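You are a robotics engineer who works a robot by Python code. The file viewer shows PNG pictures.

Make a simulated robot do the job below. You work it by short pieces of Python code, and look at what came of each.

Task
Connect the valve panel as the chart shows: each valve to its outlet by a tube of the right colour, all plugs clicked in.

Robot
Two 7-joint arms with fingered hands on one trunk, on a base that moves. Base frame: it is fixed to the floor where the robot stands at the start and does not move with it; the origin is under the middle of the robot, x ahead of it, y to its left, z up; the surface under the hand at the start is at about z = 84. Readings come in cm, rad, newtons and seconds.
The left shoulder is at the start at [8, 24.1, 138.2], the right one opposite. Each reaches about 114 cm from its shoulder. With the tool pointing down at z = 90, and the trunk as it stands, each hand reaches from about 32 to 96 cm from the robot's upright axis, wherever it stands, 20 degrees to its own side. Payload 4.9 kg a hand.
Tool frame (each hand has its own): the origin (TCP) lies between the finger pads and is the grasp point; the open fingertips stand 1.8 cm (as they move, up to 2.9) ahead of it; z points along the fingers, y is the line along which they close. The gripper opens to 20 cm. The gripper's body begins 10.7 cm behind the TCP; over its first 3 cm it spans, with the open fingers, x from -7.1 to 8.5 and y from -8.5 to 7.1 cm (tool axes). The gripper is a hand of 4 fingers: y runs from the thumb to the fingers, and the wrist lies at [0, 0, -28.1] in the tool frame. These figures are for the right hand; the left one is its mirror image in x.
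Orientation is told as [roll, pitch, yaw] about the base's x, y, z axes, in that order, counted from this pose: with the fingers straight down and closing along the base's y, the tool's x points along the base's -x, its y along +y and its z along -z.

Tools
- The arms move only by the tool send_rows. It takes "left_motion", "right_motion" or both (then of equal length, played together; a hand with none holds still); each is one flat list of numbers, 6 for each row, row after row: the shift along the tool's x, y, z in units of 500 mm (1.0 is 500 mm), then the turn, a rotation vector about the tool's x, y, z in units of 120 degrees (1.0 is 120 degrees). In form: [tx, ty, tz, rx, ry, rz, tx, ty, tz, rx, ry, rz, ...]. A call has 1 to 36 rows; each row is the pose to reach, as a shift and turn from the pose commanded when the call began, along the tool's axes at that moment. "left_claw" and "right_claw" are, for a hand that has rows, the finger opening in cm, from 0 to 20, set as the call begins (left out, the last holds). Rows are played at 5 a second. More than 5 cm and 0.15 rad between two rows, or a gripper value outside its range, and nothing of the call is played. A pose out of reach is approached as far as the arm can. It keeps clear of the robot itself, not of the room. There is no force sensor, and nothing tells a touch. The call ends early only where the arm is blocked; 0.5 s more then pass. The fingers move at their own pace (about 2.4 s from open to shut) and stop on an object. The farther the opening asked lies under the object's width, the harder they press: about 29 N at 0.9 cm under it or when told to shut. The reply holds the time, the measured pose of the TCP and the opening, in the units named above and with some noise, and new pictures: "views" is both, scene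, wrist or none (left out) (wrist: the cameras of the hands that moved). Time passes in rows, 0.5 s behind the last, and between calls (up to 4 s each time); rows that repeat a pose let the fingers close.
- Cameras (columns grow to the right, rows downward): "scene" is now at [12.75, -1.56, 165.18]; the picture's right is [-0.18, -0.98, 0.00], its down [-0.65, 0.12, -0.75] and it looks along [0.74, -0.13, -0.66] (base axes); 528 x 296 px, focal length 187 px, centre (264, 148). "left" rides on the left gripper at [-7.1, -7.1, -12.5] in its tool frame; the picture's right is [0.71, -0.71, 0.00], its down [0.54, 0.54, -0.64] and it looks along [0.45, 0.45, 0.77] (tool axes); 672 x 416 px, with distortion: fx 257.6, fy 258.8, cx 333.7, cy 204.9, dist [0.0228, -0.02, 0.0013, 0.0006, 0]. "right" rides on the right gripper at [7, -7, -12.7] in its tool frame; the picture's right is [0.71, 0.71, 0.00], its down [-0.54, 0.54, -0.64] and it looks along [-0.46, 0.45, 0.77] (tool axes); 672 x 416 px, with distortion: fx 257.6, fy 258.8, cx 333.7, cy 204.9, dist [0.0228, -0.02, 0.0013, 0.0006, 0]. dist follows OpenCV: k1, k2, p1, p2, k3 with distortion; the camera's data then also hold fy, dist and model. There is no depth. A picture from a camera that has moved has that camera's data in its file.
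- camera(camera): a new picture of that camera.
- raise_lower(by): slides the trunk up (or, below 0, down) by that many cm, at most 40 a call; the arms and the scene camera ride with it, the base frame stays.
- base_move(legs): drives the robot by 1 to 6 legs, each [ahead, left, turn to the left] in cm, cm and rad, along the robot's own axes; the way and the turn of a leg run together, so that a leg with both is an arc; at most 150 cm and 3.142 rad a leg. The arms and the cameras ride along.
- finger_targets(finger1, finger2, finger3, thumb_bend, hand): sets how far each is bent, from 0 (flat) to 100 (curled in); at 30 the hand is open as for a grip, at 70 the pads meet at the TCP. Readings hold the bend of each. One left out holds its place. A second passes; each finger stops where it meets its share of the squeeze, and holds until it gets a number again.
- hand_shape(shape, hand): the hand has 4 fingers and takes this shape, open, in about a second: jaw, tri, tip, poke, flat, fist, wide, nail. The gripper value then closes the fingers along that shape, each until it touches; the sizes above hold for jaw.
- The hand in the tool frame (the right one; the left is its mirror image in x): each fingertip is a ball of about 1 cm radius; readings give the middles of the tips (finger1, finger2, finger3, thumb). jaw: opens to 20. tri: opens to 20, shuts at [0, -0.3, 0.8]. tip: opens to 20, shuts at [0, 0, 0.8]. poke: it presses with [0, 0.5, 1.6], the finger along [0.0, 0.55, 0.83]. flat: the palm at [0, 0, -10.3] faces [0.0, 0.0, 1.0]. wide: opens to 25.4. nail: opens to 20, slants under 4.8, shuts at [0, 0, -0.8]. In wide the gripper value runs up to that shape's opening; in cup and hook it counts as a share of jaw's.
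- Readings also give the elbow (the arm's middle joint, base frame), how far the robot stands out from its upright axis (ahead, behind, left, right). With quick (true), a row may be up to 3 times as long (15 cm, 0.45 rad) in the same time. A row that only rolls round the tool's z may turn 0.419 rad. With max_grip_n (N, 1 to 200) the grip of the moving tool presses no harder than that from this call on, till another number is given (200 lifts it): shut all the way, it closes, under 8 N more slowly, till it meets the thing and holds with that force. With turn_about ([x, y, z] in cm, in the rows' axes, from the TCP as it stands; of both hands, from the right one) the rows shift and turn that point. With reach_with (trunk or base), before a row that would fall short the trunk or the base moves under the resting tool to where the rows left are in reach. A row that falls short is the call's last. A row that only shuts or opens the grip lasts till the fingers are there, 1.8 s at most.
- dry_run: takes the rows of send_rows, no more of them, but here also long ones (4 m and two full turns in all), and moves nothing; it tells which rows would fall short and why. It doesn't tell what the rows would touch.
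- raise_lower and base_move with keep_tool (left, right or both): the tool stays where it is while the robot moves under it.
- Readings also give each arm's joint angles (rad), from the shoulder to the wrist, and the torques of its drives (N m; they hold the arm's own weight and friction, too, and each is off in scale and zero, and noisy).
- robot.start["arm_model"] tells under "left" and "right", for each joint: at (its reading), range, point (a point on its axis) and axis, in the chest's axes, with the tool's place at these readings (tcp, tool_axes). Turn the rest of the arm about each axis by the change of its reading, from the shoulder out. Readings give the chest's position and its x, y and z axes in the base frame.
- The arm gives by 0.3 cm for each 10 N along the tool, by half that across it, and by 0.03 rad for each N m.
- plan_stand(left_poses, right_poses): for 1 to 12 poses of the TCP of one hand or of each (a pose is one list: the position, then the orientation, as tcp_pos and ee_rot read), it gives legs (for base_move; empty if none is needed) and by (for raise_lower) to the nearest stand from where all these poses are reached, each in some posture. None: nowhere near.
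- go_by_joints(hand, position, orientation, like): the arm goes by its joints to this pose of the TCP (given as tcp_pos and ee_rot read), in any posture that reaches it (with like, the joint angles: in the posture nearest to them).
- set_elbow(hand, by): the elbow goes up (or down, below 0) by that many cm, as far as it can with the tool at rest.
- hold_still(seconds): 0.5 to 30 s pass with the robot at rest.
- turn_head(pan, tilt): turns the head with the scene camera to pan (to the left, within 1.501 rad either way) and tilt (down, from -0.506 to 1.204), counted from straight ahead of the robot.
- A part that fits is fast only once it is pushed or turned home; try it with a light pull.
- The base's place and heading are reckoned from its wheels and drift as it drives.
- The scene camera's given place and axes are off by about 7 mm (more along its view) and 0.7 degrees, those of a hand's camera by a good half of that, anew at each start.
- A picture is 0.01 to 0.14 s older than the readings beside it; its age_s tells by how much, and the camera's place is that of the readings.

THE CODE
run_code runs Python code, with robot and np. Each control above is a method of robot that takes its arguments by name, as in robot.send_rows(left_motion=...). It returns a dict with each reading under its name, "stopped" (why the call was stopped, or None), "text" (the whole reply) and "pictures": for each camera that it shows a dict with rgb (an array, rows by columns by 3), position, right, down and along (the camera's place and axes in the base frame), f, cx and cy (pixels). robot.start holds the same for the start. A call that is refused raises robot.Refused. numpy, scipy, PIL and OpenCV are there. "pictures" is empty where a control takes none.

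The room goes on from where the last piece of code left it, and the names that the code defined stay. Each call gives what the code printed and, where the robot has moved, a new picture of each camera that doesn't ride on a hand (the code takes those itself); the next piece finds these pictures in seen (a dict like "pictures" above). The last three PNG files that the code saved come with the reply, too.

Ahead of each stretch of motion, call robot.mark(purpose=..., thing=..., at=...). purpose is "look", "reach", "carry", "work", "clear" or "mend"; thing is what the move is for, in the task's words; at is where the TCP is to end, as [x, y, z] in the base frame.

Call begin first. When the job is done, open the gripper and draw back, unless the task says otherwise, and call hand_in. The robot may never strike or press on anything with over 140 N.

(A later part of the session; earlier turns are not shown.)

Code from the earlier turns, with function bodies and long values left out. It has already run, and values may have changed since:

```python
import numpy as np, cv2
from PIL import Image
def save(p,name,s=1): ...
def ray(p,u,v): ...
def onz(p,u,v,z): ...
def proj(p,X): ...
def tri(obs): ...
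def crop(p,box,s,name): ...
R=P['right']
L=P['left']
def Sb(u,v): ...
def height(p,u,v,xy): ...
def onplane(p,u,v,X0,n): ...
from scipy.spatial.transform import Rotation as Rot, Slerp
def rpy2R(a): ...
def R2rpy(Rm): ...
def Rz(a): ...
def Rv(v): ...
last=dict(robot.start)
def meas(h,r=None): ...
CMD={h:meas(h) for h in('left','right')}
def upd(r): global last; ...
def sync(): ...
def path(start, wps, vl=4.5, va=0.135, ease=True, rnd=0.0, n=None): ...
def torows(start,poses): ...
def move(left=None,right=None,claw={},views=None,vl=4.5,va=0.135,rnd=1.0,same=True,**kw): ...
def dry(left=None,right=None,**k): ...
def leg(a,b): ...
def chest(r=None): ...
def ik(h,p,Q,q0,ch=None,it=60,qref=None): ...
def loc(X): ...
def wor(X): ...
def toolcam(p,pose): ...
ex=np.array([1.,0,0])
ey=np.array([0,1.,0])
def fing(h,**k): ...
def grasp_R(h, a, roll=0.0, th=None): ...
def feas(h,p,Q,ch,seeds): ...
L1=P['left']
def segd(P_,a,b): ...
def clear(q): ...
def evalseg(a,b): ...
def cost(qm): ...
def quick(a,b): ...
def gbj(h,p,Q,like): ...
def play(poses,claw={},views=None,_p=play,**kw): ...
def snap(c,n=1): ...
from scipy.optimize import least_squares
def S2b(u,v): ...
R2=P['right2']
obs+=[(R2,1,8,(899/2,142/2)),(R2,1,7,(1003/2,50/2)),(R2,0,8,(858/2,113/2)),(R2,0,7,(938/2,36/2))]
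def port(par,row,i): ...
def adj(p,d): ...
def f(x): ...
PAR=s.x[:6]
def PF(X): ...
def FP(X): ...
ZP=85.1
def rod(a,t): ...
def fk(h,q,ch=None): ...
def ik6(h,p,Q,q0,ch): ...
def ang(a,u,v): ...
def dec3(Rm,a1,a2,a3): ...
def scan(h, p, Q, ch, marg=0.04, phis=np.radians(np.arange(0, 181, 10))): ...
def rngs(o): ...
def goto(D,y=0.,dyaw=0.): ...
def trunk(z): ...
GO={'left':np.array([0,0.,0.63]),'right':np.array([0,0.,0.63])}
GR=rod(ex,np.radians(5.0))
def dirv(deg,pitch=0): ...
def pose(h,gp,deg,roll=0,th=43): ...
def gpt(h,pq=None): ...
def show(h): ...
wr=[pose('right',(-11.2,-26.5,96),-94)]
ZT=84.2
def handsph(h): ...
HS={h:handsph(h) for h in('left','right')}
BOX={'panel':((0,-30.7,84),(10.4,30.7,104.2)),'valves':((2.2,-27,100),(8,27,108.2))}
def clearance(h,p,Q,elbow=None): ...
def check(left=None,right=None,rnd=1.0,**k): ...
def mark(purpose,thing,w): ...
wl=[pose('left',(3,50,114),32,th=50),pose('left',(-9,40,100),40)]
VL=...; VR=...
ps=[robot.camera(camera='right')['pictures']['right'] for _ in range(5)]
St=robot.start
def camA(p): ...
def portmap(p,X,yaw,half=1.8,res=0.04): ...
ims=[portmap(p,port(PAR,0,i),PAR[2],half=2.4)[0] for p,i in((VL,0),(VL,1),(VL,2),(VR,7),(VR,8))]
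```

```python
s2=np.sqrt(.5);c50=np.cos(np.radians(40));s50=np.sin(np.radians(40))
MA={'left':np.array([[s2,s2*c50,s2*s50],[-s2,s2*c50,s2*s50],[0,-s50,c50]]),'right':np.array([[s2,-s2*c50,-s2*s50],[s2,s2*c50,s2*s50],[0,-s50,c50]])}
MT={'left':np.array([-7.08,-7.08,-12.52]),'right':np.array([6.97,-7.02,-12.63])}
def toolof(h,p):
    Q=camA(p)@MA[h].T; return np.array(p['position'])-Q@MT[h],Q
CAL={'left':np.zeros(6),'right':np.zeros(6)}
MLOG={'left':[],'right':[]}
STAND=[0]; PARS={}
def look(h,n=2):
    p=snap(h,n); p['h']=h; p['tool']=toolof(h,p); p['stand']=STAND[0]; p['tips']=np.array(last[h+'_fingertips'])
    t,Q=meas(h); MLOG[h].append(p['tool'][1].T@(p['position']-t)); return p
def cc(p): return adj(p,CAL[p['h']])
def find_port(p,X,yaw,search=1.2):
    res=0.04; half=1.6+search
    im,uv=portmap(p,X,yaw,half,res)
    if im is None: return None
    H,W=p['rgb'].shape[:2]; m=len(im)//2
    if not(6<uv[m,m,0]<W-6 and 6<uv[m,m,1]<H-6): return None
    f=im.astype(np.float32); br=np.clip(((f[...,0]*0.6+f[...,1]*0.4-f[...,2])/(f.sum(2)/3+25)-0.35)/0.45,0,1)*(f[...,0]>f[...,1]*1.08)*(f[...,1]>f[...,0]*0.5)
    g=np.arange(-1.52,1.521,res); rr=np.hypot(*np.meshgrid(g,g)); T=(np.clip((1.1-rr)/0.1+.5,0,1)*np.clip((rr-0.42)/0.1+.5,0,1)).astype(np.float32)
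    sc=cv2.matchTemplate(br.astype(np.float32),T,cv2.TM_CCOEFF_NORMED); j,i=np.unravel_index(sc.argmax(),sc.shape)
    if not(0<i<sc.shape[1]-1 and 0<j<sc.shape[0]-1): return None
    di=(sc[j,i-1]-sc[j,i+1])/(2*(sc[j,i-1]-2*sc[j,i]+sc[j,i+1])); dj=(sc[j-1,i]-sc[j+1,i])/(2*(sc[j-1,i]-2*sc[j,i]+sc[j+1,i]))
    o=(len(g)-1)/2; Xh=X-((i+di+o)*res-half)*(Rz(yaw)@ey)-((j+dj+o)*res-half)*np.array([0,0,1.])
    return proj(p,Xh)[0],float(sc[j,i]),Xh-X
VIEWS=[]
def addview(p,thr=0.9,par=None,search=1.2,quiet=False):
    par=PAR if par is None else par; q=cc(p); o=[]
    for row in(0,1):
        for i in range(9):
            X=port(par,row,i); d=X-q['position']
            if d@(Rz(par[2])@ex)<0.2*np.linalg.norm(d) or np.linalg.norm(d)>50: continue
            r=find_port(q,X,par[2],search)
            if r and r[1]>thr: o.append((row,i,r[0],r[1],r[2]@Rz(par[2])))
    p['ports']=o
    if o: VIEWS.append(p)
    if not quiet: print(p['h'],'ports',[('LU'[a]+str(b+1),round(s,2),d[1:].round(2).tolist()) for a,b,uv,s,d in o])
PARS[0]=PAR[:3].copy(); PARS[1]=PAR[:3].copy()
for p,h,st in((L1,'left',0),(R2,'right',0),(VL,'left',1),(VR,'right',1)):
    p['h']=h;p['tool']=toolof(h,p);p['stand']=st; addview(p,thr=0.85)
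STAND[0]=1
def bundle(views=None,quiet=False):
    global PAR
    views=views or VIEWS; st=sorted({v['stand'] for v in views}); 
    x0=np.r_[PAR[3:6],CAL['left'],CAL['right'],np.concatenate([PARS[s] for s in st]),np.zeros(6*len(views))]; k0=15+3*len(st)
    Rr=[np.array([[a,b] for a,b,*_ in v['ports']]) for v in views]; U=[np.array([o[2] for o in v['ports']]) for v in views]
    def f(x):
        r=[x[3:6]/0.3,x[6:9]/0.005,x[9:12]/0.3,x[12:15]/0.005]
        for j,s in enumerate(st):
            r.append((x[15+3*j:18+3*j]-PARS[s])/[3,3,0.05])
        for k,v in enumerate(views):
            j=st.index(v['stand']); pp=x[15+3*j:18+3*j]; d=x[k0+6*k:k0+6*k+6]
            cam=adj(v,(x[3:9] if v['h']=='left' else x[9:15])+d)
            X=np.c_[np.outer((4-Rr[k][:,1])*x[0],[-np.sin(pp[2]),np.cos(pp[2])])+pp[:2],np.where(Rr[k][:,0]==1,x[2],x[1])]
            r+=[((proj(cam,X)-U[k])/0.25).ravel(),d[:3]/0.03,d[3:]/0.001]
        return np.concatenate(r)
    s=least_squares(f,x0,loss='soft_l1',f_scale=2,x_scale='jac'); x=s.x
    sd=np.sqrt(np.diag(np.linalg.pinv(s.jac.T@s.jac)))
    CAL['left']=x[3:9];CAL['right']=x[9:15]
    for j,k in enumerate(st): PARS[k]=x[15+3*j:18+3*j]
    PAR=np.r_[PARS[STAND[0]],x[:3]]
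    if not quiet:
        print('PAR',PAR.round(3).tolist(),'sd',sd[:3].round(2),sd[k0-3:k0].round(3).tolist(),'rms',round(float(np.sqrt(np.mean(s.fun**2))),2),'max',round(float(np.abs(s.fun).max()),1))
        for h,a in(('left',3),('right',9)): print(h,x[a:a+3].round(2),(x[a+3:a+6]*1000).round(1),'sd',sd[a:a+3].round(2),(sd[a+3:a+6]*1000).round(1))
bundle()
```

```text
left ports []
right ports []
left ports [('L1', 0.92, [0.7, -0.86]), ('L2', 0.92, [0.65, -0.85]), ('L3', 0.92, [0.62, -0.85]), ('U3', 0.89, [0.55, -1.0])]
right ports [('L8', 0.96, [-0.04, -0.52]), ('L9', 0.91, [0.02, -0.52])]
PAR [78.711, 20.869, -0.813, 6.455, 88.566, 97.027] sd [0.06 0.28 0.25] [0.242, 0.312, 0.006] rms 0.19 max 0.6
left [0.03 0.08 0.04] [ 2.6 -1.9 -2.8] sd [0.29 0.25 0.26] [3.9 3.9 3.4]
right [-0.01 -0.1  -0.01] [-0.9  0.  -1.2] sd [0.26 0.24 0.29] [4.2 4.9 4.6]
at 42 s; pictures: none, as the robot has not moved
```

```python
from scipy.ndimage import map_coordinates, gaussian_filter
def toolcam0(h,p,cal=None):
    q=dict(p); q['position']=MT[h].copy(); q['right'],q['down'],q['along']=MA[h].T
    return adj(q,CAL[h] if cal is None else cal)
t54={'left':[[-4.99,-0.04,0.8],[-0.04,5.04,0.76],[5.01,0.01,0.81],[-0.1,-4.99,0.79]],'right':[[4.93,0.06,0.73],[-0.04,4.95,0.8],[-4.9,0.01,0.79],[0.0,-4.99,0.77]]}
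TS={'left':[(L,St['left_fingertips'],[0,1,2,3]),(L1,t54['left'],[0,1,2,3]),(VL,[[0,0,0],[0,0,0],[0,0,0],[-0.02,-2.58,0.42]],[3])],
    'right':[(R,St['right_fingertips'],[0,1,2,3]),(R2,[[0,0,0],[0,0,0],[0,0,0],[0.0,-4.24,0.84]],[3]),(VR,[[0,0,0],[0,0,0],[0,0,0],[-0.03,-2.62,0.46]],[3])]}
def circ(cam,C,r,n=48):
    d=C-cam['position'];D=np.linalg.norm(d);d/=D;u=np.cross(d,cam['down']);u/=np.linalg.norm(u);v=np.cross(d,u);a=np.linspace(0,2*np.pi,n,endpoint=False)
    return C-d*r*r/D+r*np.sqrt(1-r*r/D/D)*(np.outer(np.cos(a),u)+np.outer(np.sin(a),v))
tiles=[]
for h in TS:
    for p,tips,idx in TS[h]:
        cam=toolcam0(h,p,np.zeros(6))
        for i in idx:
            C=np.array(tips[i],float); C[np.abs(C)<0.12]=0; uv=proj(cam,circ(cam,C,1.0)); c=uv.mean(0).astype(int); x0,y0=c[0]-45,max(c[1]-45,0)
            im=cv2.resize(np.ascontiguousarray(p['rgb'][y0:y0+90,x0:x0+90]),None,fx=3,fy=3,interpolation=cv2.INTER_CUBIC)
            for a in uv: cv2.circle(im,tuple(((a-[x0,y0])*3-0.5).round().astype(int).tolist()),1,(255,0,0),-1)
            tiles.append(im)
Image.fromarray(np.vstack([np.hstack(tiles[k:k+5]) for k in(0,5,10)])).save('a.png')
```

```text
at 42 s; pictures: a.png
```

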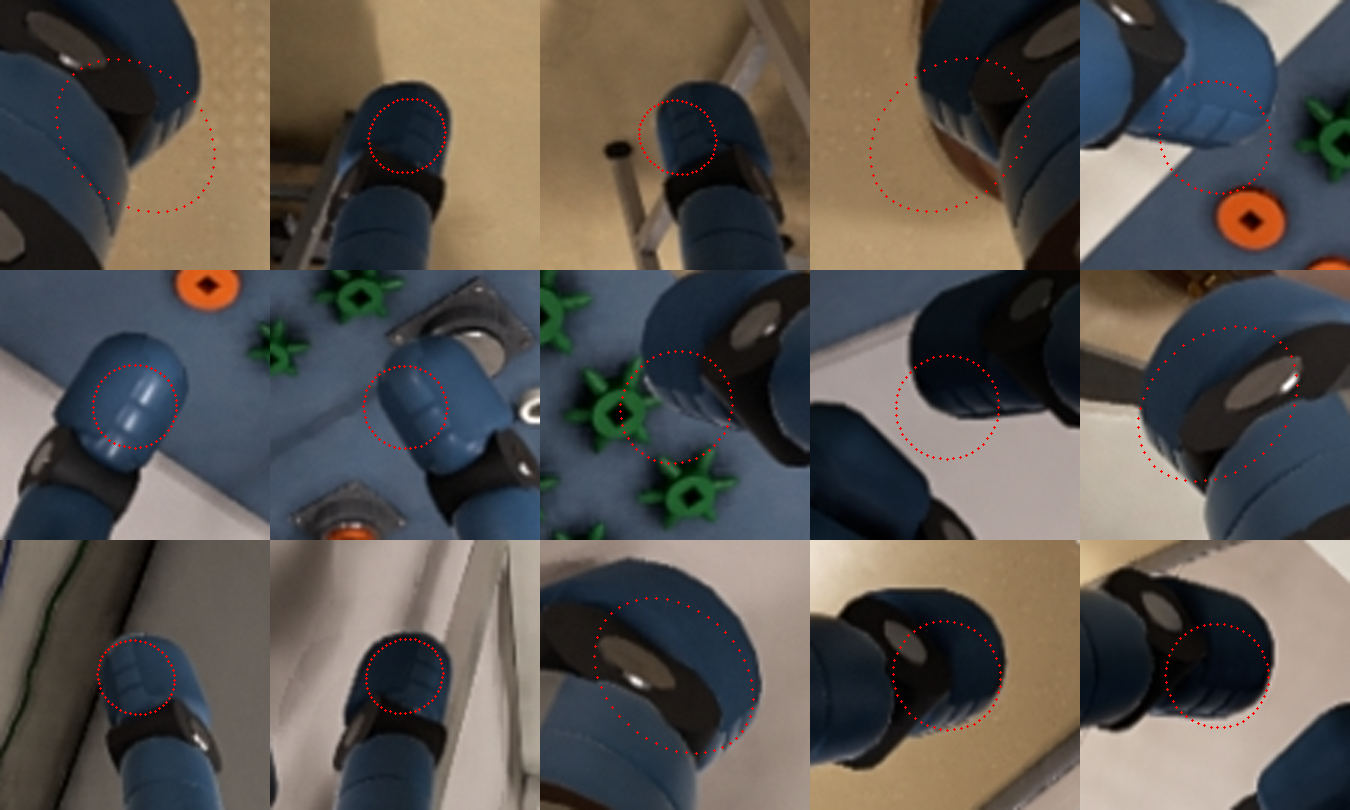

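```python
DISC=[('left',0,'f1',(205,161),(275,39)),('left',0,'th',(1165,155),(1090,33)),
('left',1,'f1',(334,213),(481,186)),('left',1,'th',(1083,194),(847,222)),('left',1,'f2',(447,622),(507,493)),('left',1,'f3',(906,620),(844,494)),
('right',0,'th',(248,215),(296,86)),('right',0,'f1',(1105,210),(1044,84)),
('right',1,'th',(343,250),(511,257)),('right',1,'f1',(986,255),(852,218)),('right',1,'f3',(456,620),(514,497)),('right',1,'f2',(886,615),(826,495))]
g0=np.array([[9.5,-5.2,10.85,-1.2,8.15,-4.5,6.9,-0.5,1.05,1.0],[9.4,-5.3,10.8,-1.4,8.35,-4.7,6.15,-1.4,1.05,1.0]])
def discres(cl,cr,g):
    g=g.reshape(2,10); r=[]; cams={'left':toolcam0('left',L,cl),'right':toolcam0('right',R,cr)}
    for h,b,f_,pp,dp in DISC:
        G=g[int(f_=='th')]
        for k,uv in enumerate((pp,dp)):
            rr,z=G[4*b+2*k:4*b+2*k+2]; w=G[8+k]
            X=np.array({'f1':[rr,-w,z],'f3':[-rr,-w,z],'f2':[w,rr,z],'th':[w,-rr,z]}[f_]); X[0]*=1 if h=='right' else -1
            r.append((proj(cams[h],X)[0]-np.array(uv)/2)/1.2)
    for G in g:
        r.append([(np.hypot(*(G[0:2]-G[2:4]))-np.hypot(*(G[4:6]-G[6:8])))/0.07,(np.hypot(*(G[2:4]-[11,0.8]))-np.hypot(*(G[6:8]-[5,0.8])))/0.1])
        r.append((G[8:]-1.1)/0.2)
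    return np.concatenate(r)
def f(x): return np.r_[discres(x[:6],x[6:12],x[12:]),x[0:3]/0.3,x[3:6]/0.005,x[6:9]/0.3,x[9:12]/0.005]
s=least_squares(f,np.r_[np.zeros(12),g0.ravel()]); C_=np.linalg.inv(s.jac.T@s.jac); sd=np.sqrt(np.diag(C_))
print(s.fun.round(1)); print(s.x[12:].reshape(2,10))
for h,a in(('left',0),('right',6)): print(h,s.x[a:a+3].round(2),(s.x[a+3:a+6]*1000).round(1),'sd',sd[a:a+3].round(2),(sd[a+3:a+6]*1000).round(1),'tool',MA[h]@s.x[a:a+3])
CAL0=s.x[:12].copy(); CALW=np.linalg.cholesky(np.linalg.inv(C_[:12,:12]*1.5)).T
```

```text
[-0.8 -0.6 -0.1 -0.3  2.2 -0.5  0.3 -0.1  0.7  0.1  0.6  0.8 -3.4  0.7  1.1  1.1  0.7 -0.1  0.5  0.  -0.2  0.1 -0.8 -1.   2.6  0.6  0.4 -0.1 -0.9
  0.7  0.   0.6 -4.1 -0.6  1.  -1.2  0.4 -0.7  0.5 -0.5  0.4  0.1 -0.9  0.2  0.4  1.   1.3  0.3 -0.1 -0.5 -0.1 -0.5 -0.7 -0.9  1.7 -0.5 -0.8  2.3
  2.2  0.2  0.   0.8 -0.5  0.5 -0.7 -1.   0.9  1. ]
[[ 9.37 -5.73 10.73 -1.73  8.09 -5.02  6.91 -0.96  1.08  1.  ]
 [ 9.19 -6.15 10.79 -1.76  8.35 -5.77  6.11 -1.62  1.44  0.99]]
left [-0.24  0.7   0.65] [0.9 0.1 4.2] sd [0.06 0.12 0.19] [3.7 3.8 2.7] tool [0.5  0.85 0.05]
right [-0.14  0.14 -0.22] [-4.9  4.6  5.1] sd [0.07 0.13 0.2 ] [3.7 3.8 2.9] tool [-0.08 -0.13 -0.26]
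at 42 s; pictures: none, as the robot has not moved
```

```python
pri=np.array([.4,.4,.8,.007,.007,.007]*2)
def f(x): return np.r_[discres(x[:6],x[6:12],x[12:]),x[:12]/pri]
s=least_squares(f,np.r_[np.zeros(12),g0.ravel()],loss='soft_l1'); C_=np.linalg.inv(s.jac.T@s.jac); sd=np.sqrt(np.diag(C_))
print(s.fun[:48].reshape(-1,4).round(1)); print(s.x[12:].reshape(2,10))
for h,a in(('left',0),('right',6)): print(h,s.x[a:a+3].round(2),(s.x[a+3:a+6]*1000).round(1),'sd',sd[a:a+3].round(2),(sd[a+3:a+6]*1000).round(1),'tool',MA[h]@s.x[a:a+3])
tiles=[]
for h,b,f_,pp,dp in DISC:
    if h=='right' and b==1: continue
    p={('left',0):L,('left',1):L1,('right',0):R}[h,b]
    for uv in(pp,dp):
        x0,y0=uv[0]//2-40,max(uv[1]//2-40,0); im=cv2.resize(np.ascontiguousarray(p['rgb'][y0:y0+80,x0:x0+80]),None,fx=4,fy=4,interpolation=cv2.INTER_CUBIC)
        cv2.circle(im,(int((uv[0]/2-x0)*4),int((uv[1]/2-y0)*4)),2,(255,0,0),-1); tiles.append(im)
Image.fromarray(np.vstack([np.hstack(tiles[k:k+4]) for k in(0,4,8,12)])).save('a.png')
```

```text
[[-0.7 -0.7  0.  -0.2]
 [ 1.  -0.3 -0.2 -0.3]
 [ 0.4  0.2  0.3  0.9]
 [-4.8  0.6  1.   1.3]
 [ 0.5 -0.2  0.4  0. ]
 [-0.3  0.1 -0.9 -0.9]
 [ 1.2  0.7 -0.1 -0. ]
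 [-1.1  0.6  0.   0.2]
 [-5.1 -0.8  0.5 -0.8]
 [ 0.2 -0.6  0.5 -0.6]
 [ 0.1  0.  -1.1  0.1]
 [ 0.3  1.   1.3  0.3]]
[[ 9.17 -5.43 10.51 -1.52  7.91 -4.76  6.76 -0.78  1.06  0.98]
 [ 9.04 -5.74 10.5  -1.71  8.2  -5.35  5.99 -1.61  1.31  1.05]]
left [-0.2   0.58  1.09] [ 1.4 -1.7  4. ] sd [0.09 0.26 0.53] [5.4 5.1 3.6] tool [0.67 0.95 0.46]
right [-0.11 -0.01  0.26] [-7.1  3.6  4.9] sd [0.1  0.26 0.54] [6.3 6.  3.9] tool [-0.2   0.04  0.21]
at 42 s; pictures: a.png
```

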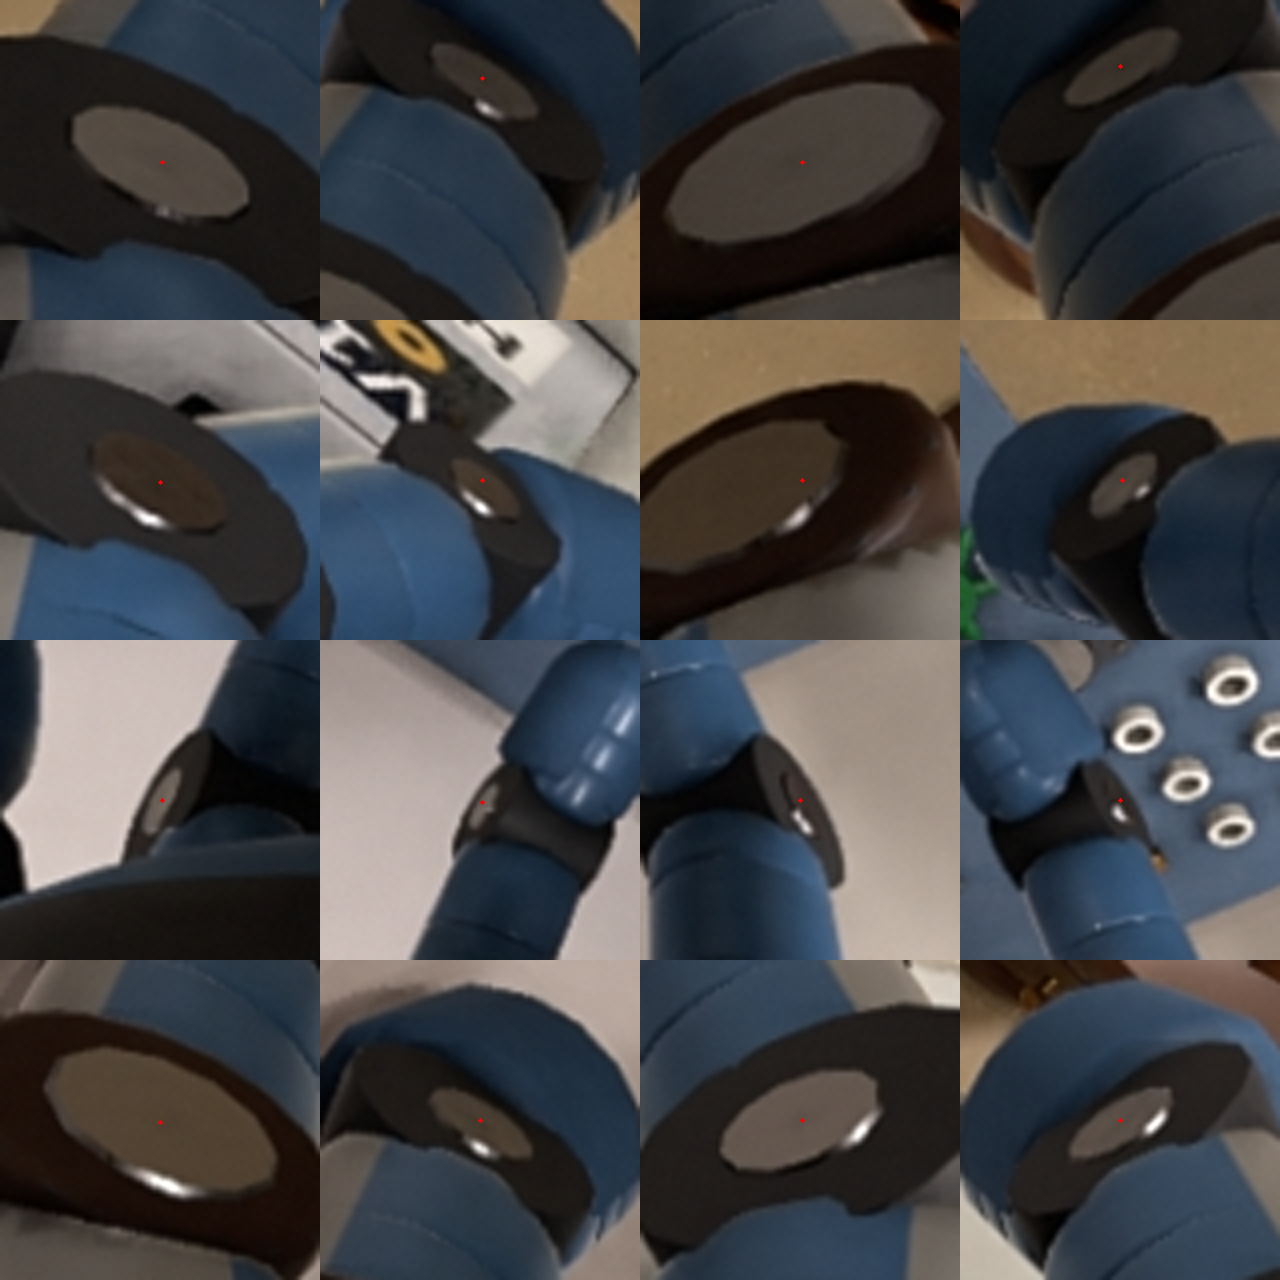

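```python
DISC[3]=('left',1,'th',(1047,201),(847,223)); DISC[5]=('left',1,'f3',(903,620),(843,495))
s=least_squares(f,np.r_[np.zeros(12),g0.ravel()],loss='soft_l1'); C_=np.linalg.inv(s.jac.T@s.jac); sd=np.sqrt(np.diag(C_))
print(np.abs(s.fun[:48]).max()); print(s.x[12:].reshape(2,10))
for h,a in(('left',0),('right',6)): print(h,s.x[a:a+3].round(2),(s.x[a+3:a+6]*1000).round(1),'sd',sd[a:a+3].round(2),(sd[a+3:a+6]*1000).round(1),'tool',MA[h]@s.x[a:a+3])
CAL0=s.x[:12].copy(); CALW=np.linalg.cholesky(np.linalg.inv(C_[:12,:12])).T
CAL['left']=CAL0[:6].copy();CAL['right']=CAL0[6:].copy()
def bundle(views=None,quiet=False):
    global PAR
    views=views or VIEWS; st=sorted({v['stand'] for v in views}); 
    x0=np.r_[PAR[3:6],CAL['left'],CAL['right'],np.concatenate([PARS[s] for s in st]),np.zeros(6*len(views))]; k0=15+3*len(st)
    Rr=[np.array([[a,b] for a,b,*_ in v['ports']]) for v in views]; U=[np.array([o[2] for o in v['ports']]) for v in views]
    def f(x):
        r=[CALW@(x[3:15]-CAL0)]
        for j,s in enumerate(st):
            if j: r.append((x[15+3*j:18+3*j]-x[12+3*j:15+3*j])/[0.5,0.5,0.008])
        for k,v in enumerate(views):
            j=st.index(v['stand']); pp=x[15+3*j:18+3*j]; d=x[k0+6*k:k0+6*k+6]
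            cam=adj(v,(x[3:9] if v['h']=='left' else x[9:15])+d)
            X=np.c_[np.outer((4-Rr[k][:,1])*x[0],[-np.sin(pp[2]),np.cos(pp[2])])+pp[:2],np.where(Rr[k][:,0]==1,x[2],x[1])]
            r+=[((proj(cam,X)-U[k])/v.get('sig',0.25)).ravel(),d[:3]/0.03,d[3:]/0.001]
        return np.concatenate(r)
    s=least_squares(f,x0,loss='soft_l1',f_scale=2,x_scale='jac'); x=s.x
    sd=np.sqrt(np.diag(np.linalg.pinv(s.jac.T@s.jac)))
    CAL['left']=x[3:9];CAL['right']=x[9:15]
    for j,k in enumerate(st): PARS[k]=x[15+3*j:18+3*j]
    PAR=np.r_[PARS[STAND[0]],x[:3]]
    if not quiet:
        print('PAR',PAR.round(3).tolist(),'sd',sd[:3].round(2),sd[k0-3:k0].round(3).tolist(),'rms',round(float(np.sqrt(np.mean(s.fun**2))),2),'max',round(float(np.abs(s.fun).max()),1))
        for h,a in(('left',3),('right',9)): print(h,x[a:a+3].round(2),(x[a+3:a+6]*1000).round(1),'sd',sd[a:a+3].round(2),(sd[a+3:a+6]*1000).round(1))
for p in(L1,R2):
    p['ports']=[(row,i,np.array(uv)) for q_,row,i,uv in obs if q_ is p]; p['sig']=0.8; VIEWS.append(p)
bundle()
cR=cc(VR);cL=cc(VL)
print('foot R',PF(onplane(cR,873/2,305/2,FP([0,0,0]),Rz(PAR[2])@ex)),'foot L',PF(onplane(cL,1160/6,60+355/6,FP([0,0,0]),Rz(PAR[2])@ex)))
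print('green L tip',PF(tri([(cL,1232/6,60+178/6),(cc(L1),613/2,123/2)])[0]))
```

```text
1.3296932720740529
[[ 9.25 -5.52 10.59 -1.6   7.98 -4.84  6.81 -0.85  1.05  0.99]
 [ 9.23 -5.59 10.52 -2.    8.18 -5.01  6.05 -1.85  1.12  1.16]]
left [-0.17  0.64  0.91] [ 2.4 -2.5  2.3] sd [0.09 0.25 0.5 ] [5.5 5.3 3.5] tool [0.64 0.88 0.29]
right [-0.09  0.04  0.1 ] [-6.6  2.1  4.7] sd [0.09 0.25 0.52] [6.3 5.5 3.9] tool [-0.13 -0.    0.05]
PAR [78.892, 20.52, -0.822, 6.394, 89.018, 97.416] sd [0.03 0.16 0.12] [0.082, 0.243, 0.003] rms 0.4 max 1.1
left [-0.09  0.77  0.78] [ 0.8 -7.4  0.3] sd [0.06 0.11 0.19] [2.7 3.  2.1]
right [-0.14  0.2  -0.02] [-4.5  5.1  6.2] sd [0.08 0.12 0.2 ] [3.8 4.7 3.5]
foot R [  0.   -30.94  84.68] foot L [ 0.   30.98 84.11]
green L tip [-3.59 33.82 84.61]
at 42 s; pictures: none, as the robot has not moved
```

```python
from scipy.spatial import ConvexHull
DIM=dict(W=1.7,Lb=2.7,Lp=1.4,rp=0.29,Lt=0.9)
def colmask(rgb,col):
    f=rgb.astype(np.float32);r,g,b=f[...,0],f[...,1],f[...,2]; s=r+g+b+12
    if col=='blue': v=((b-g)/s-0.13)/0.16
    elif col=='green': v=((g-np.maximum(r,b))/s-0.02)/0.2
    elif col=='red': v=((r-np.maximum(g,b))/s-0.14)/0.3
    else: v=((np.minimum(r,g*1.25)-b)/s-0.16)/0.22
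    return np.clip(v,0,1)
def plugpts(c,a,u,D=None):
    D=D or DIM; v=np.cross(a,u); t=np.radians(22.5+45*np.arange(8)); ring=np.outer(np.cos(t),u)+np.outer(np.sin(t),v); Rr=D['W']/2/np.cos(np.pi/8)
    body=np.vstack([c+a*D['Lb']/2+Rr*ring,c-a*D['Lb']/2+Rr*ring])
    t=np.linspace(0,2*np.pi,16,endpoint=False); rg=np.outer(np.cos(t),u)+np.outer(np.sin(t),v); e=c+a*(D['Lb']/2+D['Lp']-D['rp'])
    pin=np.vstack([c+a*D['Lb']/2+D['rp']*rg]+[e+a*D['rp']*np.sin(k)+D['rp']*np.cos(k)*rg for k in np.radians([0,25,50,75])])
    boot=np.vstack([c-a*D['Lb']/2+0.45*rg,c-a*(D['Lb']/2+D['Lt'])+0.31*rg])
    return body,pin,boot
def frame(x,Q0):
    Q=Q0@Rv([0,0,x[3]])@Rv([0,-x[4],0])@Rv([x[5],0,0]); return Q[:,0],Q[:,2]
def sdf(uv,px):
    eq=ConvexHull(uv).equations; return (px@eq[:,:2].T+eq[:,2]).max(1)
def soft(d,w=0.45): return 1/(1+np.exp(np.clip(d/w,-30,30)))
def overlay(p,cam,c,a,u,s=8,half=45,D=None,extra=None):
    b,pn,bt=[proj(cam,x) for x in plugpts(c,a,u,D)]; m=b.mean(0).astype(int); x0,y0=int(np.clip(m[0]-half,0,672-2*half)),int(np.clip(m[1]-half,0,416-2*half))
    im=p['rgb'][y0:y0+2*half,x0:x0+2*half]; im=(255*(im/255.)**0.7).astype(np.uint8); im=cv2.resize(im,None,fx=s,fy=s,interpolation=cv2.INTER_CUBIC)
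    T=lambda z:((z-[x0,y0])*s-0.5).round().astype(np.int32)
    for z,col in((b[ConvexHull(b).vertices],(255,255,255)),(b[8:],(255,255,255)),(pn[ConvexHull(pn).vertices],(255,0,255)),(bt[ConvexHull(bt).vertices],(0,255,255))): cv2.polylines(im,[T(z)],True,col,1,cv2.LINE_AA)
    if extra is not None:
        for z in extra: cv2.polylines(im,[T(proj(cam,z))],True,(255,0,0),1,cv2.LINE_AA)
    return im
def prep(p,cam,c,a,u,col,m=9,ign=None):
    b,pn,bt=[proj(cam,x) for x in plugpts(c,a,u)]; al=np.vstack([b,pn,bt]); x0,y0=np.maximum(al.min(0)-m,0).astype(int); x1,y1=np.minimum(al.max(0)+m,[672,416]).astype(int)
    yy,xx=np.mgrid[y0:y1,x0:x1]; px=np.c_[xx.ravel()+.5,yy.ravel()+.5]; rgb=p['rgb'][y0:y1,x0:x1]
    mb=colmask(rgb,col).ravel(); mp=colmask(rgb,'yellow').ravel(); dark=np.clip((38-rgb.max(2).astype(float))/20,0,1).ravel()
    keep=np.minimum(sdf(b,px),sdf(pn,px))<m
    if ign is not None: keep&=~ign(px)
    return px[keep],mb[keep],mp[keep],dark[keep]
def plugres(cam,c,a,u,dat,col,D=None):
    px,mb,mp,dark=dat; b,pn,bt=[proj(cam,x) for x in plugpts(c,a,u,D)]
    sb,sp,sbt=soft(sdf(b,px)),soft(sdf(pn,px)),soft(sdf(bt,px)-1.5); behind=(cam['position']-c)@a<DIM['Lb']/2
    tube=proj(cam,np.vstack([plugpts(c-a*k,a,u,D)[2] for k in(0,2.0)])); w=1-soft(sdf(tube,px)-1.0)
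    if col=='yellow': return (np.maximum(sb,sp)-mb)*w
    if behind: return np.r_[(sb-mb)*w,(sp*(1-sb)-mp)*0.8]
    return np.r_[(sb*(1-sp)-mb)*w,(sp-mp)*0.8]
def centroid(p,col,X,rad=40):
    uv=proj(cc(p),X)[0]; m=(colmask(p['rgb'],col)>0.6).astype(np.uint8); m=cv2.morphologyEx(m,cv2.MORPH_OPEN,np.ones((7,7),np.uint8))
    n,lab,st,cen=cv2.connectedComponentsWithStats(m); d=np.linalg.norm(cen[1:]+.5-uv,axis=1); k=d.argmin(); assert d[k]<rad,'no plug'; return cen[k+1]+.5
def fit_table(ps,col,gp,deg,z=None,sz=0.1,dims=False,name='a.png',rad=40):
    z=ZP if z is None else z; cams=[cc(p) for p in ps]; c=onz(cams[-1],*centroid(ps[-1],col,FP(gp),rad),z); Q0=Rz(PAR[2]); x=np.r_[c,np.radians(deg),0,0,DIM['W'],DIM['Lb'],DIM['Lp'],DIM['rp']]
    for it in range(2):
        dats=[prep(p,cam,x[:3],*frame(x,Q0),col,m=9 if it==0 else 5) for p,cam in zip(ps,cams)]
        def f(x):
            D=dict(DIM,W=x[6],Lb=x[7],Lp=x[8],rp=x[9])
            return np.concatenate([plugres(cam,x[:3],*frame(x,Q0),d,col,D) for cam,d in zip(cams,dats)]+[[(x[2]-z)/sz,x[4]/0.02,x[5]/0.2],(x[6:]-[DIM[k] for k in('W','Lb','Lp','rp')])/(1 if dims else 0.005)])
        x=least_squares(f,x,diff_step=None,x_scale=[.1,.1,.1,.05,.05,.1,.1,.1,.1,.05],max_nfev=30).x
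    D=dict(DIM,W=x[6],Lb=x[7],Lp=x[8],rp=x[9]); ims=[overlay(p,cam,x[:3],*frame(x,Q0),D=D,s=6) for p,cam in zip(ps,cams)]
    if name: Image.fromarray(np.hstack(ims)).save(name)
    print(col,PF(x[:3]),'yaw',round(np.degrees(x[3]),1),'pitch/spin',np.degrees(x[4:6]).round(1),x[6:] if dims else ''); return PF(x[:3]),np.degrees(x[3])
ZP=85.0
fit_table([VR],'green',(-7.8,-19.7,85),-94,dims=True,sz=0.02); bR,bRd=fit_table([VR],'blue',(-11.2,-26.5,85),-94,dims=True,sz=0.02,name='b.png'); bL,bLd=fit_table([VL],'blue',(-7.7,24.2,85),86,dims=True,sz=0.02,name='c.png')
```

```text
green [ -8.06 -19.62  85.  ] yaw -93.3 pitch/spin [-0.2  0.2] [1.42 2.48 1.31 0.24]
blue [-11.45 -26.36  85.  ] yaw -93.8 pitch/spin [0.  1.2] [ 1.29  2.47  1.23 -0.  ]
blue [-7.91 24.52 85.  ] yaw 84.9 pitch/spin [-0.5 -3.3] [1.37 2.42 1.42 0.24]
at 42 s; pictures: a.png, b.png, c.png
```

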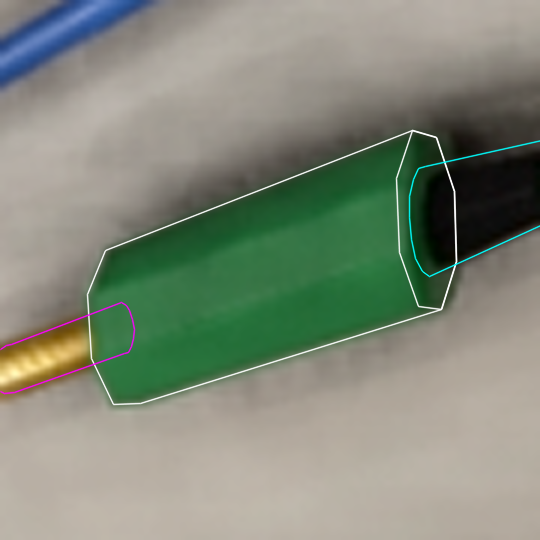

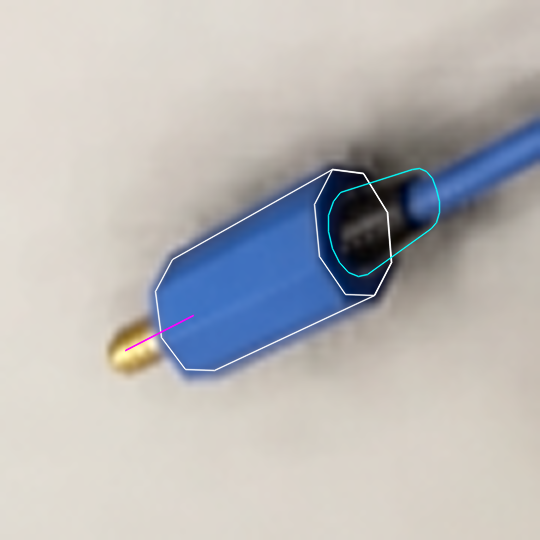

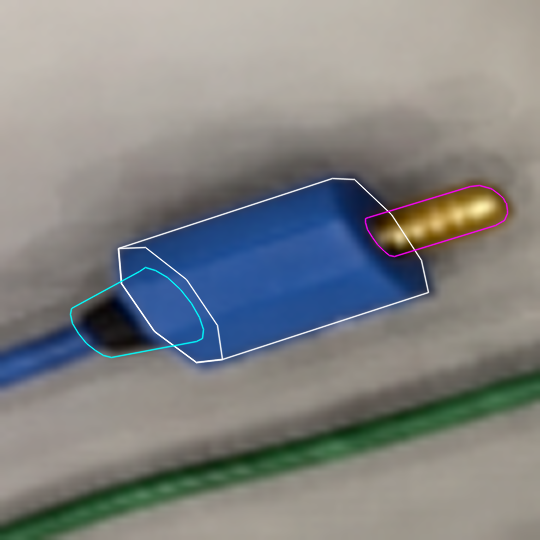

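```python
DIM.update(W=1.46,Lb=2.55,Lp=1.4,rp=0.25,Lt=0.85)
def colmask(rgb,col):
    f=rgb.astype(np.float32);r,g,b=f[...,0],f[...,1],f[...,2]; s=r+g+b+12
    if col=='blue': v=((b-g)/s-0.08)/0.16
    elif col=='green': v=((g-np.maximum(r,b))/s-0.02)/0.16
    elif col=='red': v=((r-np.maximum(g,b))/s-0.12)/0.26
    else: v=((np.minimum(r,g*1.25)-b)/s-0.08)/0.16
    return np.clip(v,0,1)
def edges(p,cam,c,a,u,D=None,rng_=3.0,ign=None,thr=5):
    b,pn,bt=[proj(cam,x) for x in plugpts(c,a,u,D)]; tube=proj(cam,np.vstack([plugpts(c-a*k,a,u,D)[2] for k in(0,2.0)]))
    img=255*(p['rgb']/255.)**0.8; out=[]; behind=(cam['position']-c)@a<DIM['Lb']/2
    for k,z in enumerate((b,pn)):
        hv=ConvexHull(z).vertices; Z=z[hv]; seg=np.roll(Z,-1,0)-Z; ln=np.linalg.norm(seg,axis=1); cum=np.r_[0,np.cumsum(ln)]
        for s_ in np.arange(0.5,cum[-1],1.3 if k==0 else 1.0):
            i=np.searchsorted(cum,s_)-1; t=seg[i]/ln[i]; x=Z[i]+t*(s_-cum[i]); n=np.array([t[1],-t[0]])
            if k==0 and (sdf(tube,x[None])[0]<1.0 or sdf(pn,x[None])[0]<1.0): continue
            if k==1 and sdf(b,x[None])[0]<1.5: continue
            if ign is not None and ign(x[None])[0]: continue
            ts=np.arange(-rng_-0.5,rng_+0.51,0.25); q=x+ts[:,None]*n
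            if q.min()<1 or q[:,0].max()>671 or q[:,1].max()>415: continue
            pr=np.stack([np.mean([map_coordinates(img[...,ch],[q[:,1]-.5+o*t[1],q[:,0]-.5+o*t[0]],order=1) for o in(-.7,0,.7)],0) for ch in range(3)],1)
            d=pr[4:]-pr[:-4]; dc=d-d.mean(1,keepdims=True); g=np.linalg.norm(dc,axis=1)+0.25*np.abs(d.mean(1)); j=g.argmax()
            if g[j]<thr or j==0 or j==len(g)-1: continue
            w=np.maximum(g-0.7*g[j],0)*(np.abs(np.arange(len(g))-j)<6); out.append((k,*(x+n*(w@ts[2:-2])/w.sum())))
    return np.array(out)
def edgeres(cam,c,a,u,E,D=None):
    b,pn,bt=plugpts(c,a,u,D); r=np.zeros(len(E))
    for k,z in enumerate((b,pn)):
        m=E[:,0]==k
        if m.any(): r[m]=sdf(proj(cam,z),E[m,1:])
    return r
def fit_table(ps,col,gp,deg,z=None,sz=0.1,dims=False,name='a.png',rad=40):
    z=ZP if z is None else z; cams=[cc(p) for p in ps]; c=onz(cams[-1],*centroid(ps[-1],col,FP(gp),rad),z); Q0=Rz(PAR[2]); D0=[DIM[k] for k in('W','Lb','Lp','rp')]; x=np.r_[c,np.radians(deg),0,0,D0]
    mk=lambda x:dict(DIM,W=x[6],Lb=x[7],Lp=x[8],rp=x[9]); xs=[.1,.1,.1,.05,.05,.1,.1,.1,.1,.05]
    dats=[prep(p,cam,x[:3],*frame(x,Q0),col,m=9) for p,cam in zip(ps,cams)]
    x=least_squares(lambda x:np.concatenate([plugres(cam,x[:3],*frame(x,Q0),d,col) for cam,d in zip(cams,dats)]+[[(x[2]-z)/sz,x[4]/0.02,x[5]/0.1],x[6:]-D0]),x,x_scale=xs,max_nfev=25).x
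    for rg in(3,2):
        Es=[edges(p,cam,x[:3],*frame(x,Q0),mk(x),rg) for p,cam in zip(ps,cams)]
        s=least_squares(lambda x:np.concatenate([edgeres(cam,x[:3],*frame(x,Q0),E,mk(x))/0.7 for cam,E in zip(cams,Es)]+[[(x[2]-z)/sz,x[4]/0.02,x[5]/0.1],(x[6:]-D0)/(1 if dims else 0.003)]),x,x_scale=xs,loss='soft_l1',max_nfev=25); x=s.x
    ims=[overlay(p,cam,x[:3],*frame(x,Q0),D=mk(x),s=5) for p,cam in zip(ps,cams)]
    if name: Image.fromarray(np.hstack(ims)).save(name)
    print(col,PF(x[:3]),'yaw',round(np.degrees(x[3]),1),'pitch/spin',np.degrees(x[4:6]).round(1),x[6:] if dims else '','rms px',round(0.7*float(np.sqrt(np.mean(s.fun**2))),2)); return PF(x[:3]),np.degrees(x[3])
bR,bRd=fit_table([VR],'blue',(-11.2,-26.5,85),-94,dims=True,sz=0.02,name=None)
CMD['right']=VR['tool']; CMD['left']=VL['tool']
wr=[pose('right',(bR[0],bR[1],87.8),bRd)]
if check(right=wr):
    mark('reach','blue tube, right plug',wr); move(right=wr,vl=3); show('right'); VR2=look('right'); addview(VR2); bundle()
    print('grip by camera pose',gpt('right',VR2['tool']))
    fit_table([VR,VR2],'green',(-8,-19.6,85),-94,dims=True,sz=1,name='a.png'); bR,bRd=fit_table([VR,VR2],'blue',bR,bRd,dims=True,sz=1,name='b.png'); save(VR2,'r.png',2)
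```

```text
blue [-11.44 -26.38  85.  ] yaw -93.5 pitch/spin [-0.1 -0.1] [1.41 2.49 1.45 0.27] rms px 0.12
right 2 rows {'panel': 3.9, 'table': 2.4} unreach [] end [ 90 120]
hands gap 28.2 max grip dist 66.7
right grip [-11.48 -26.24  87.76] q [ 0.46  1.26 -2.36  1.88  1.01 -1.74  1.76] elbow [-10.57 -39.88 133.53] tips [[0.07, 3.0, 0.8], [-0.06, -2.62, 0.46]]
right ports []
PAR [78.892, 20.52, -0.822, 6.394, 89.018, 97.416] sd [0.03 0.16 0.12] [0.082, 0.243, 0.003] rms 0.4 max 1.1
left [-0.09  0.77  0.78] [ 0.8 -7.4  0.3] sd [0.06 0.11 0.19] [2.7 3.  2.1]
right [-0.14  0.2  -0.02] [-4.5  5.1  6.2] sd [0.08 0.12 0.2 ] [3.8 4.7 3.5]
grip by camera pose [-11.5  -26.29  87.79]
green [ -7.99 -19.64  84.9 ] yaw -92.6 pitch/spin [-1.5  0.9] [1.41 2.56 1.49 0.23] rms px 0.35
blue [-11.36 -26.55  84.82] yaw -94.1 pitch/spin [ 0.8 -3.3] [1.44 2.49 1.45 0.27] rms px 0.2
at 43 s; pictures: scene, a.png, b.png, r.png
```

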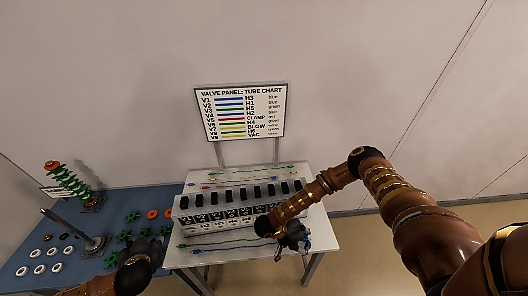

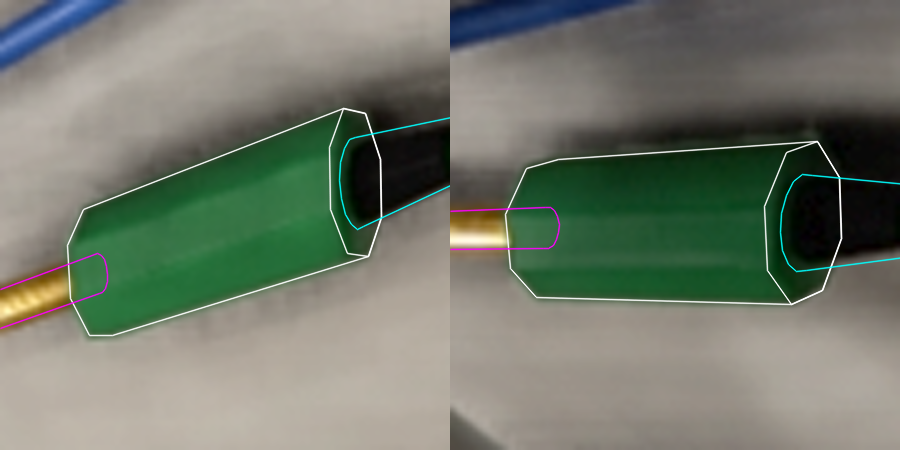

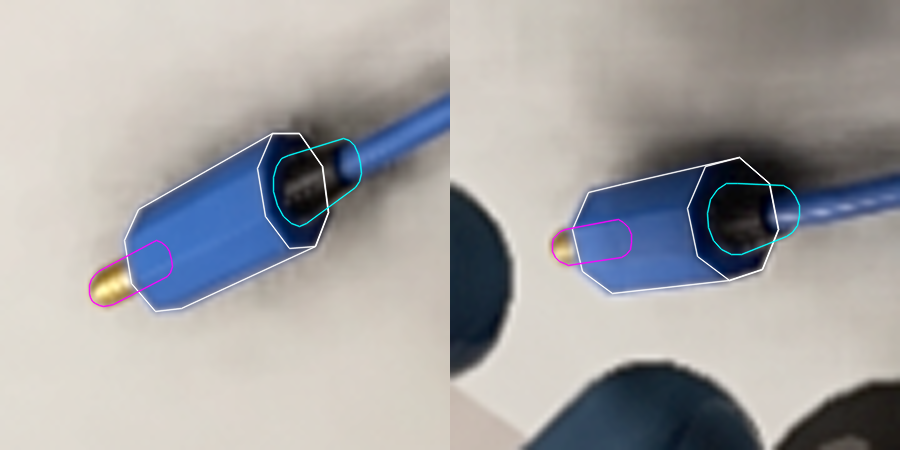

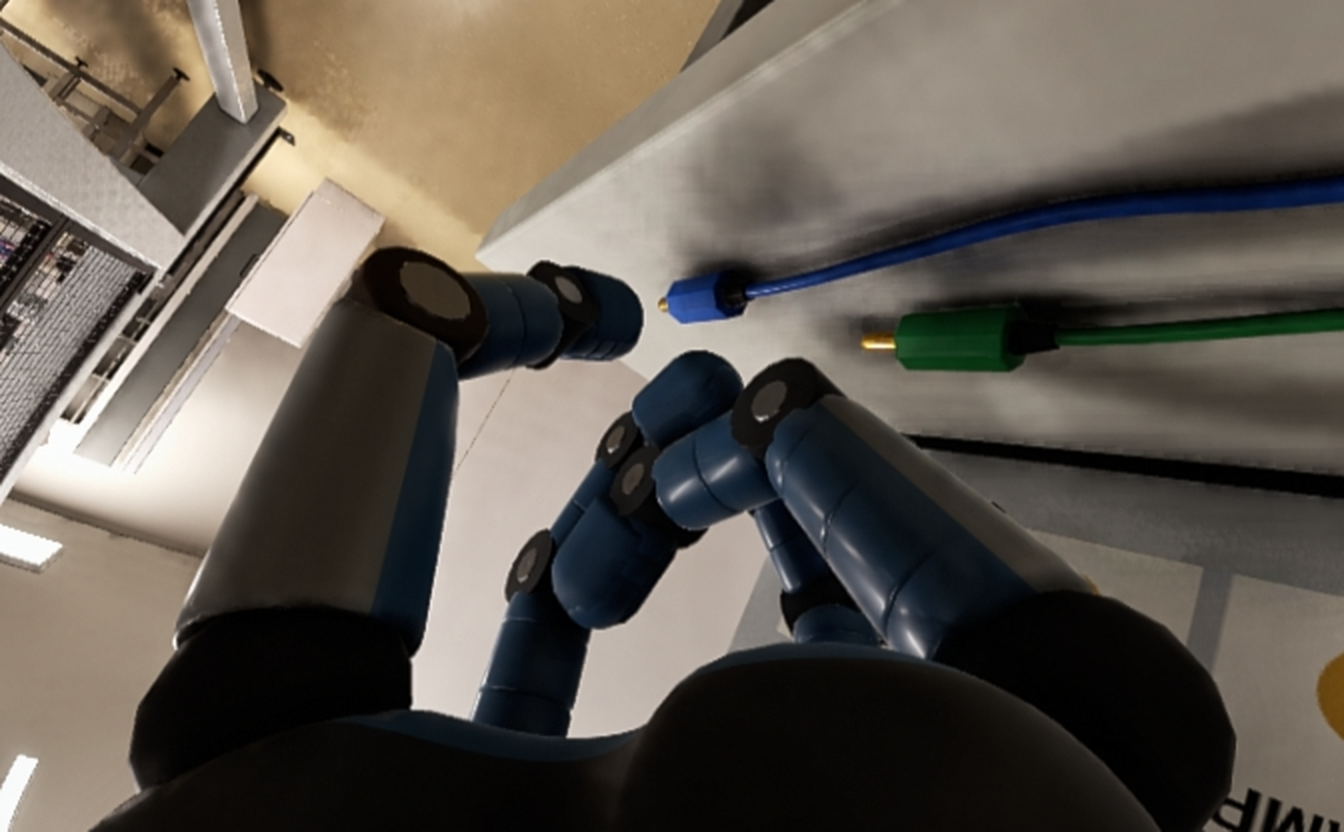

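```python
DIM.update(W=1.43,Lb=2.5,Lp=1.45,rp=0.26); ZP=84.85; ZT=84.13
GO={'left':np.array([0,0.15,0.63]),'right':np.array([0,0.15,0.63])}
g=bR-dirv(bRd)*0.3; wr=[pose('right',(g[0],g[1],85.05),bRd)]
CMD['right']=VR2['tool']
mark('reach','blue tube, right plug',wr); move(right=wr,vl=1.5); V=look('right'); print(gpt('right',V['tool']),g); show('right'); print(last['right_joint torques'])
crop(V,(270,110,420,230),6,'a.png')
fing('right',finger2=72,thumb_bend=72); V=look('right'); print(gpt('right',V['tool'])); crop(V,(270,110,420,230),6,'b.png')
```

```text
[-11.16 -26.31  85.02] [-11.34 -26.26  84.82]
right grip [-11.31 -26.42  85.2 ] q [ 0.45  1.24 -2.38  1.82  1.   -1.7   1.75] elbow [-10.84 -39.08 132.39] tips [[0.07, 3.0, 0.8], [0.03, -2.52, 0.4]]
[0.34, 21.75, 10.07, 3.87, -0.42, 0.96, 0.1]
right [100.0, 62.0, 84.0, 75.0] [[-2.55, 0.05, -5.78], [-0.24, 2.93, 1.02], [1.55, 0.38, -1.92], [0.04, 0.18, -0.09]] 4.7
[-11.14 -26.3   85.11]
at 45 s; pictures: scene, a.png, b.png
```

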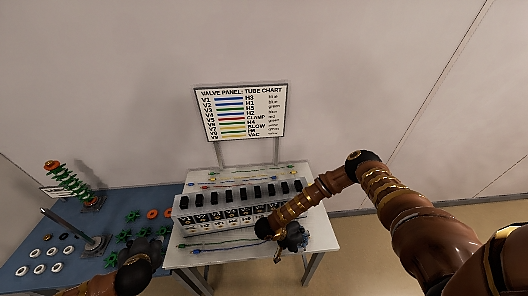

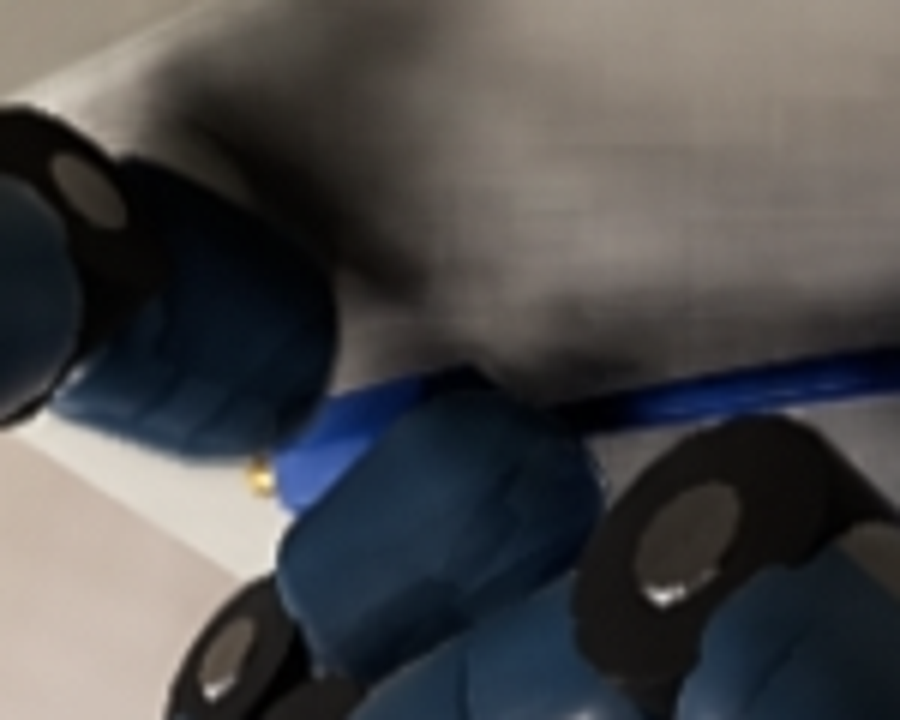

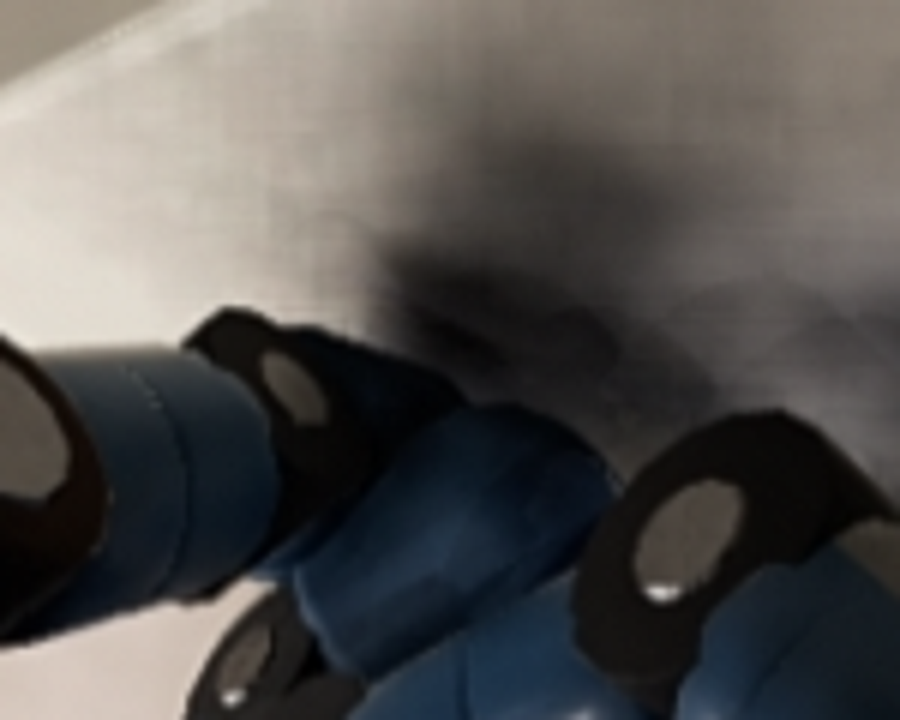

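```python
robot.mark(purpose="mend",thing="blue tube, right plug (pinched askew)",at=[float(x) for x in meas('right')[0]+[0,0,2.5]])
fing('right',finger2=60,thumb_bend=60)
p,Q=CMD['right']; move(right=[(p+[0,0,2.5],Q)]); print(last['right_bend'],last['right_fingertips'])
fing('right',finger1=96,finger3=82,finger2=63,thumb_bend=63)
V=look('right'); save(V,'r.png',2)
```

```text
right [100.0, 61.0, 83.0, 57.0] [[-2.55, 0.05, -5.78], [-0.29, 3.24, 0.83], [1.48, 0.02, -1.81], [-0.04, -3.39, 0.13]] 5.77
[100.0, 60.0, 83.0, 62.0] [[-2.55, 0.05, -5.78], [-0.02, 3.39, 0.91], [1.48, 0.02, -1.81], [-0.03, -3.14, 0.79]]
right [98.0, 63.0, 80.0, 64.0] [[-2.58, 0.01, -5.39], [0.01, 2.79, 0.87], [1.03, -0.04, -1.2], [-0.05, -2.36, 0.47]] 5.31
at 49 s; pictures: scene, r.png
```

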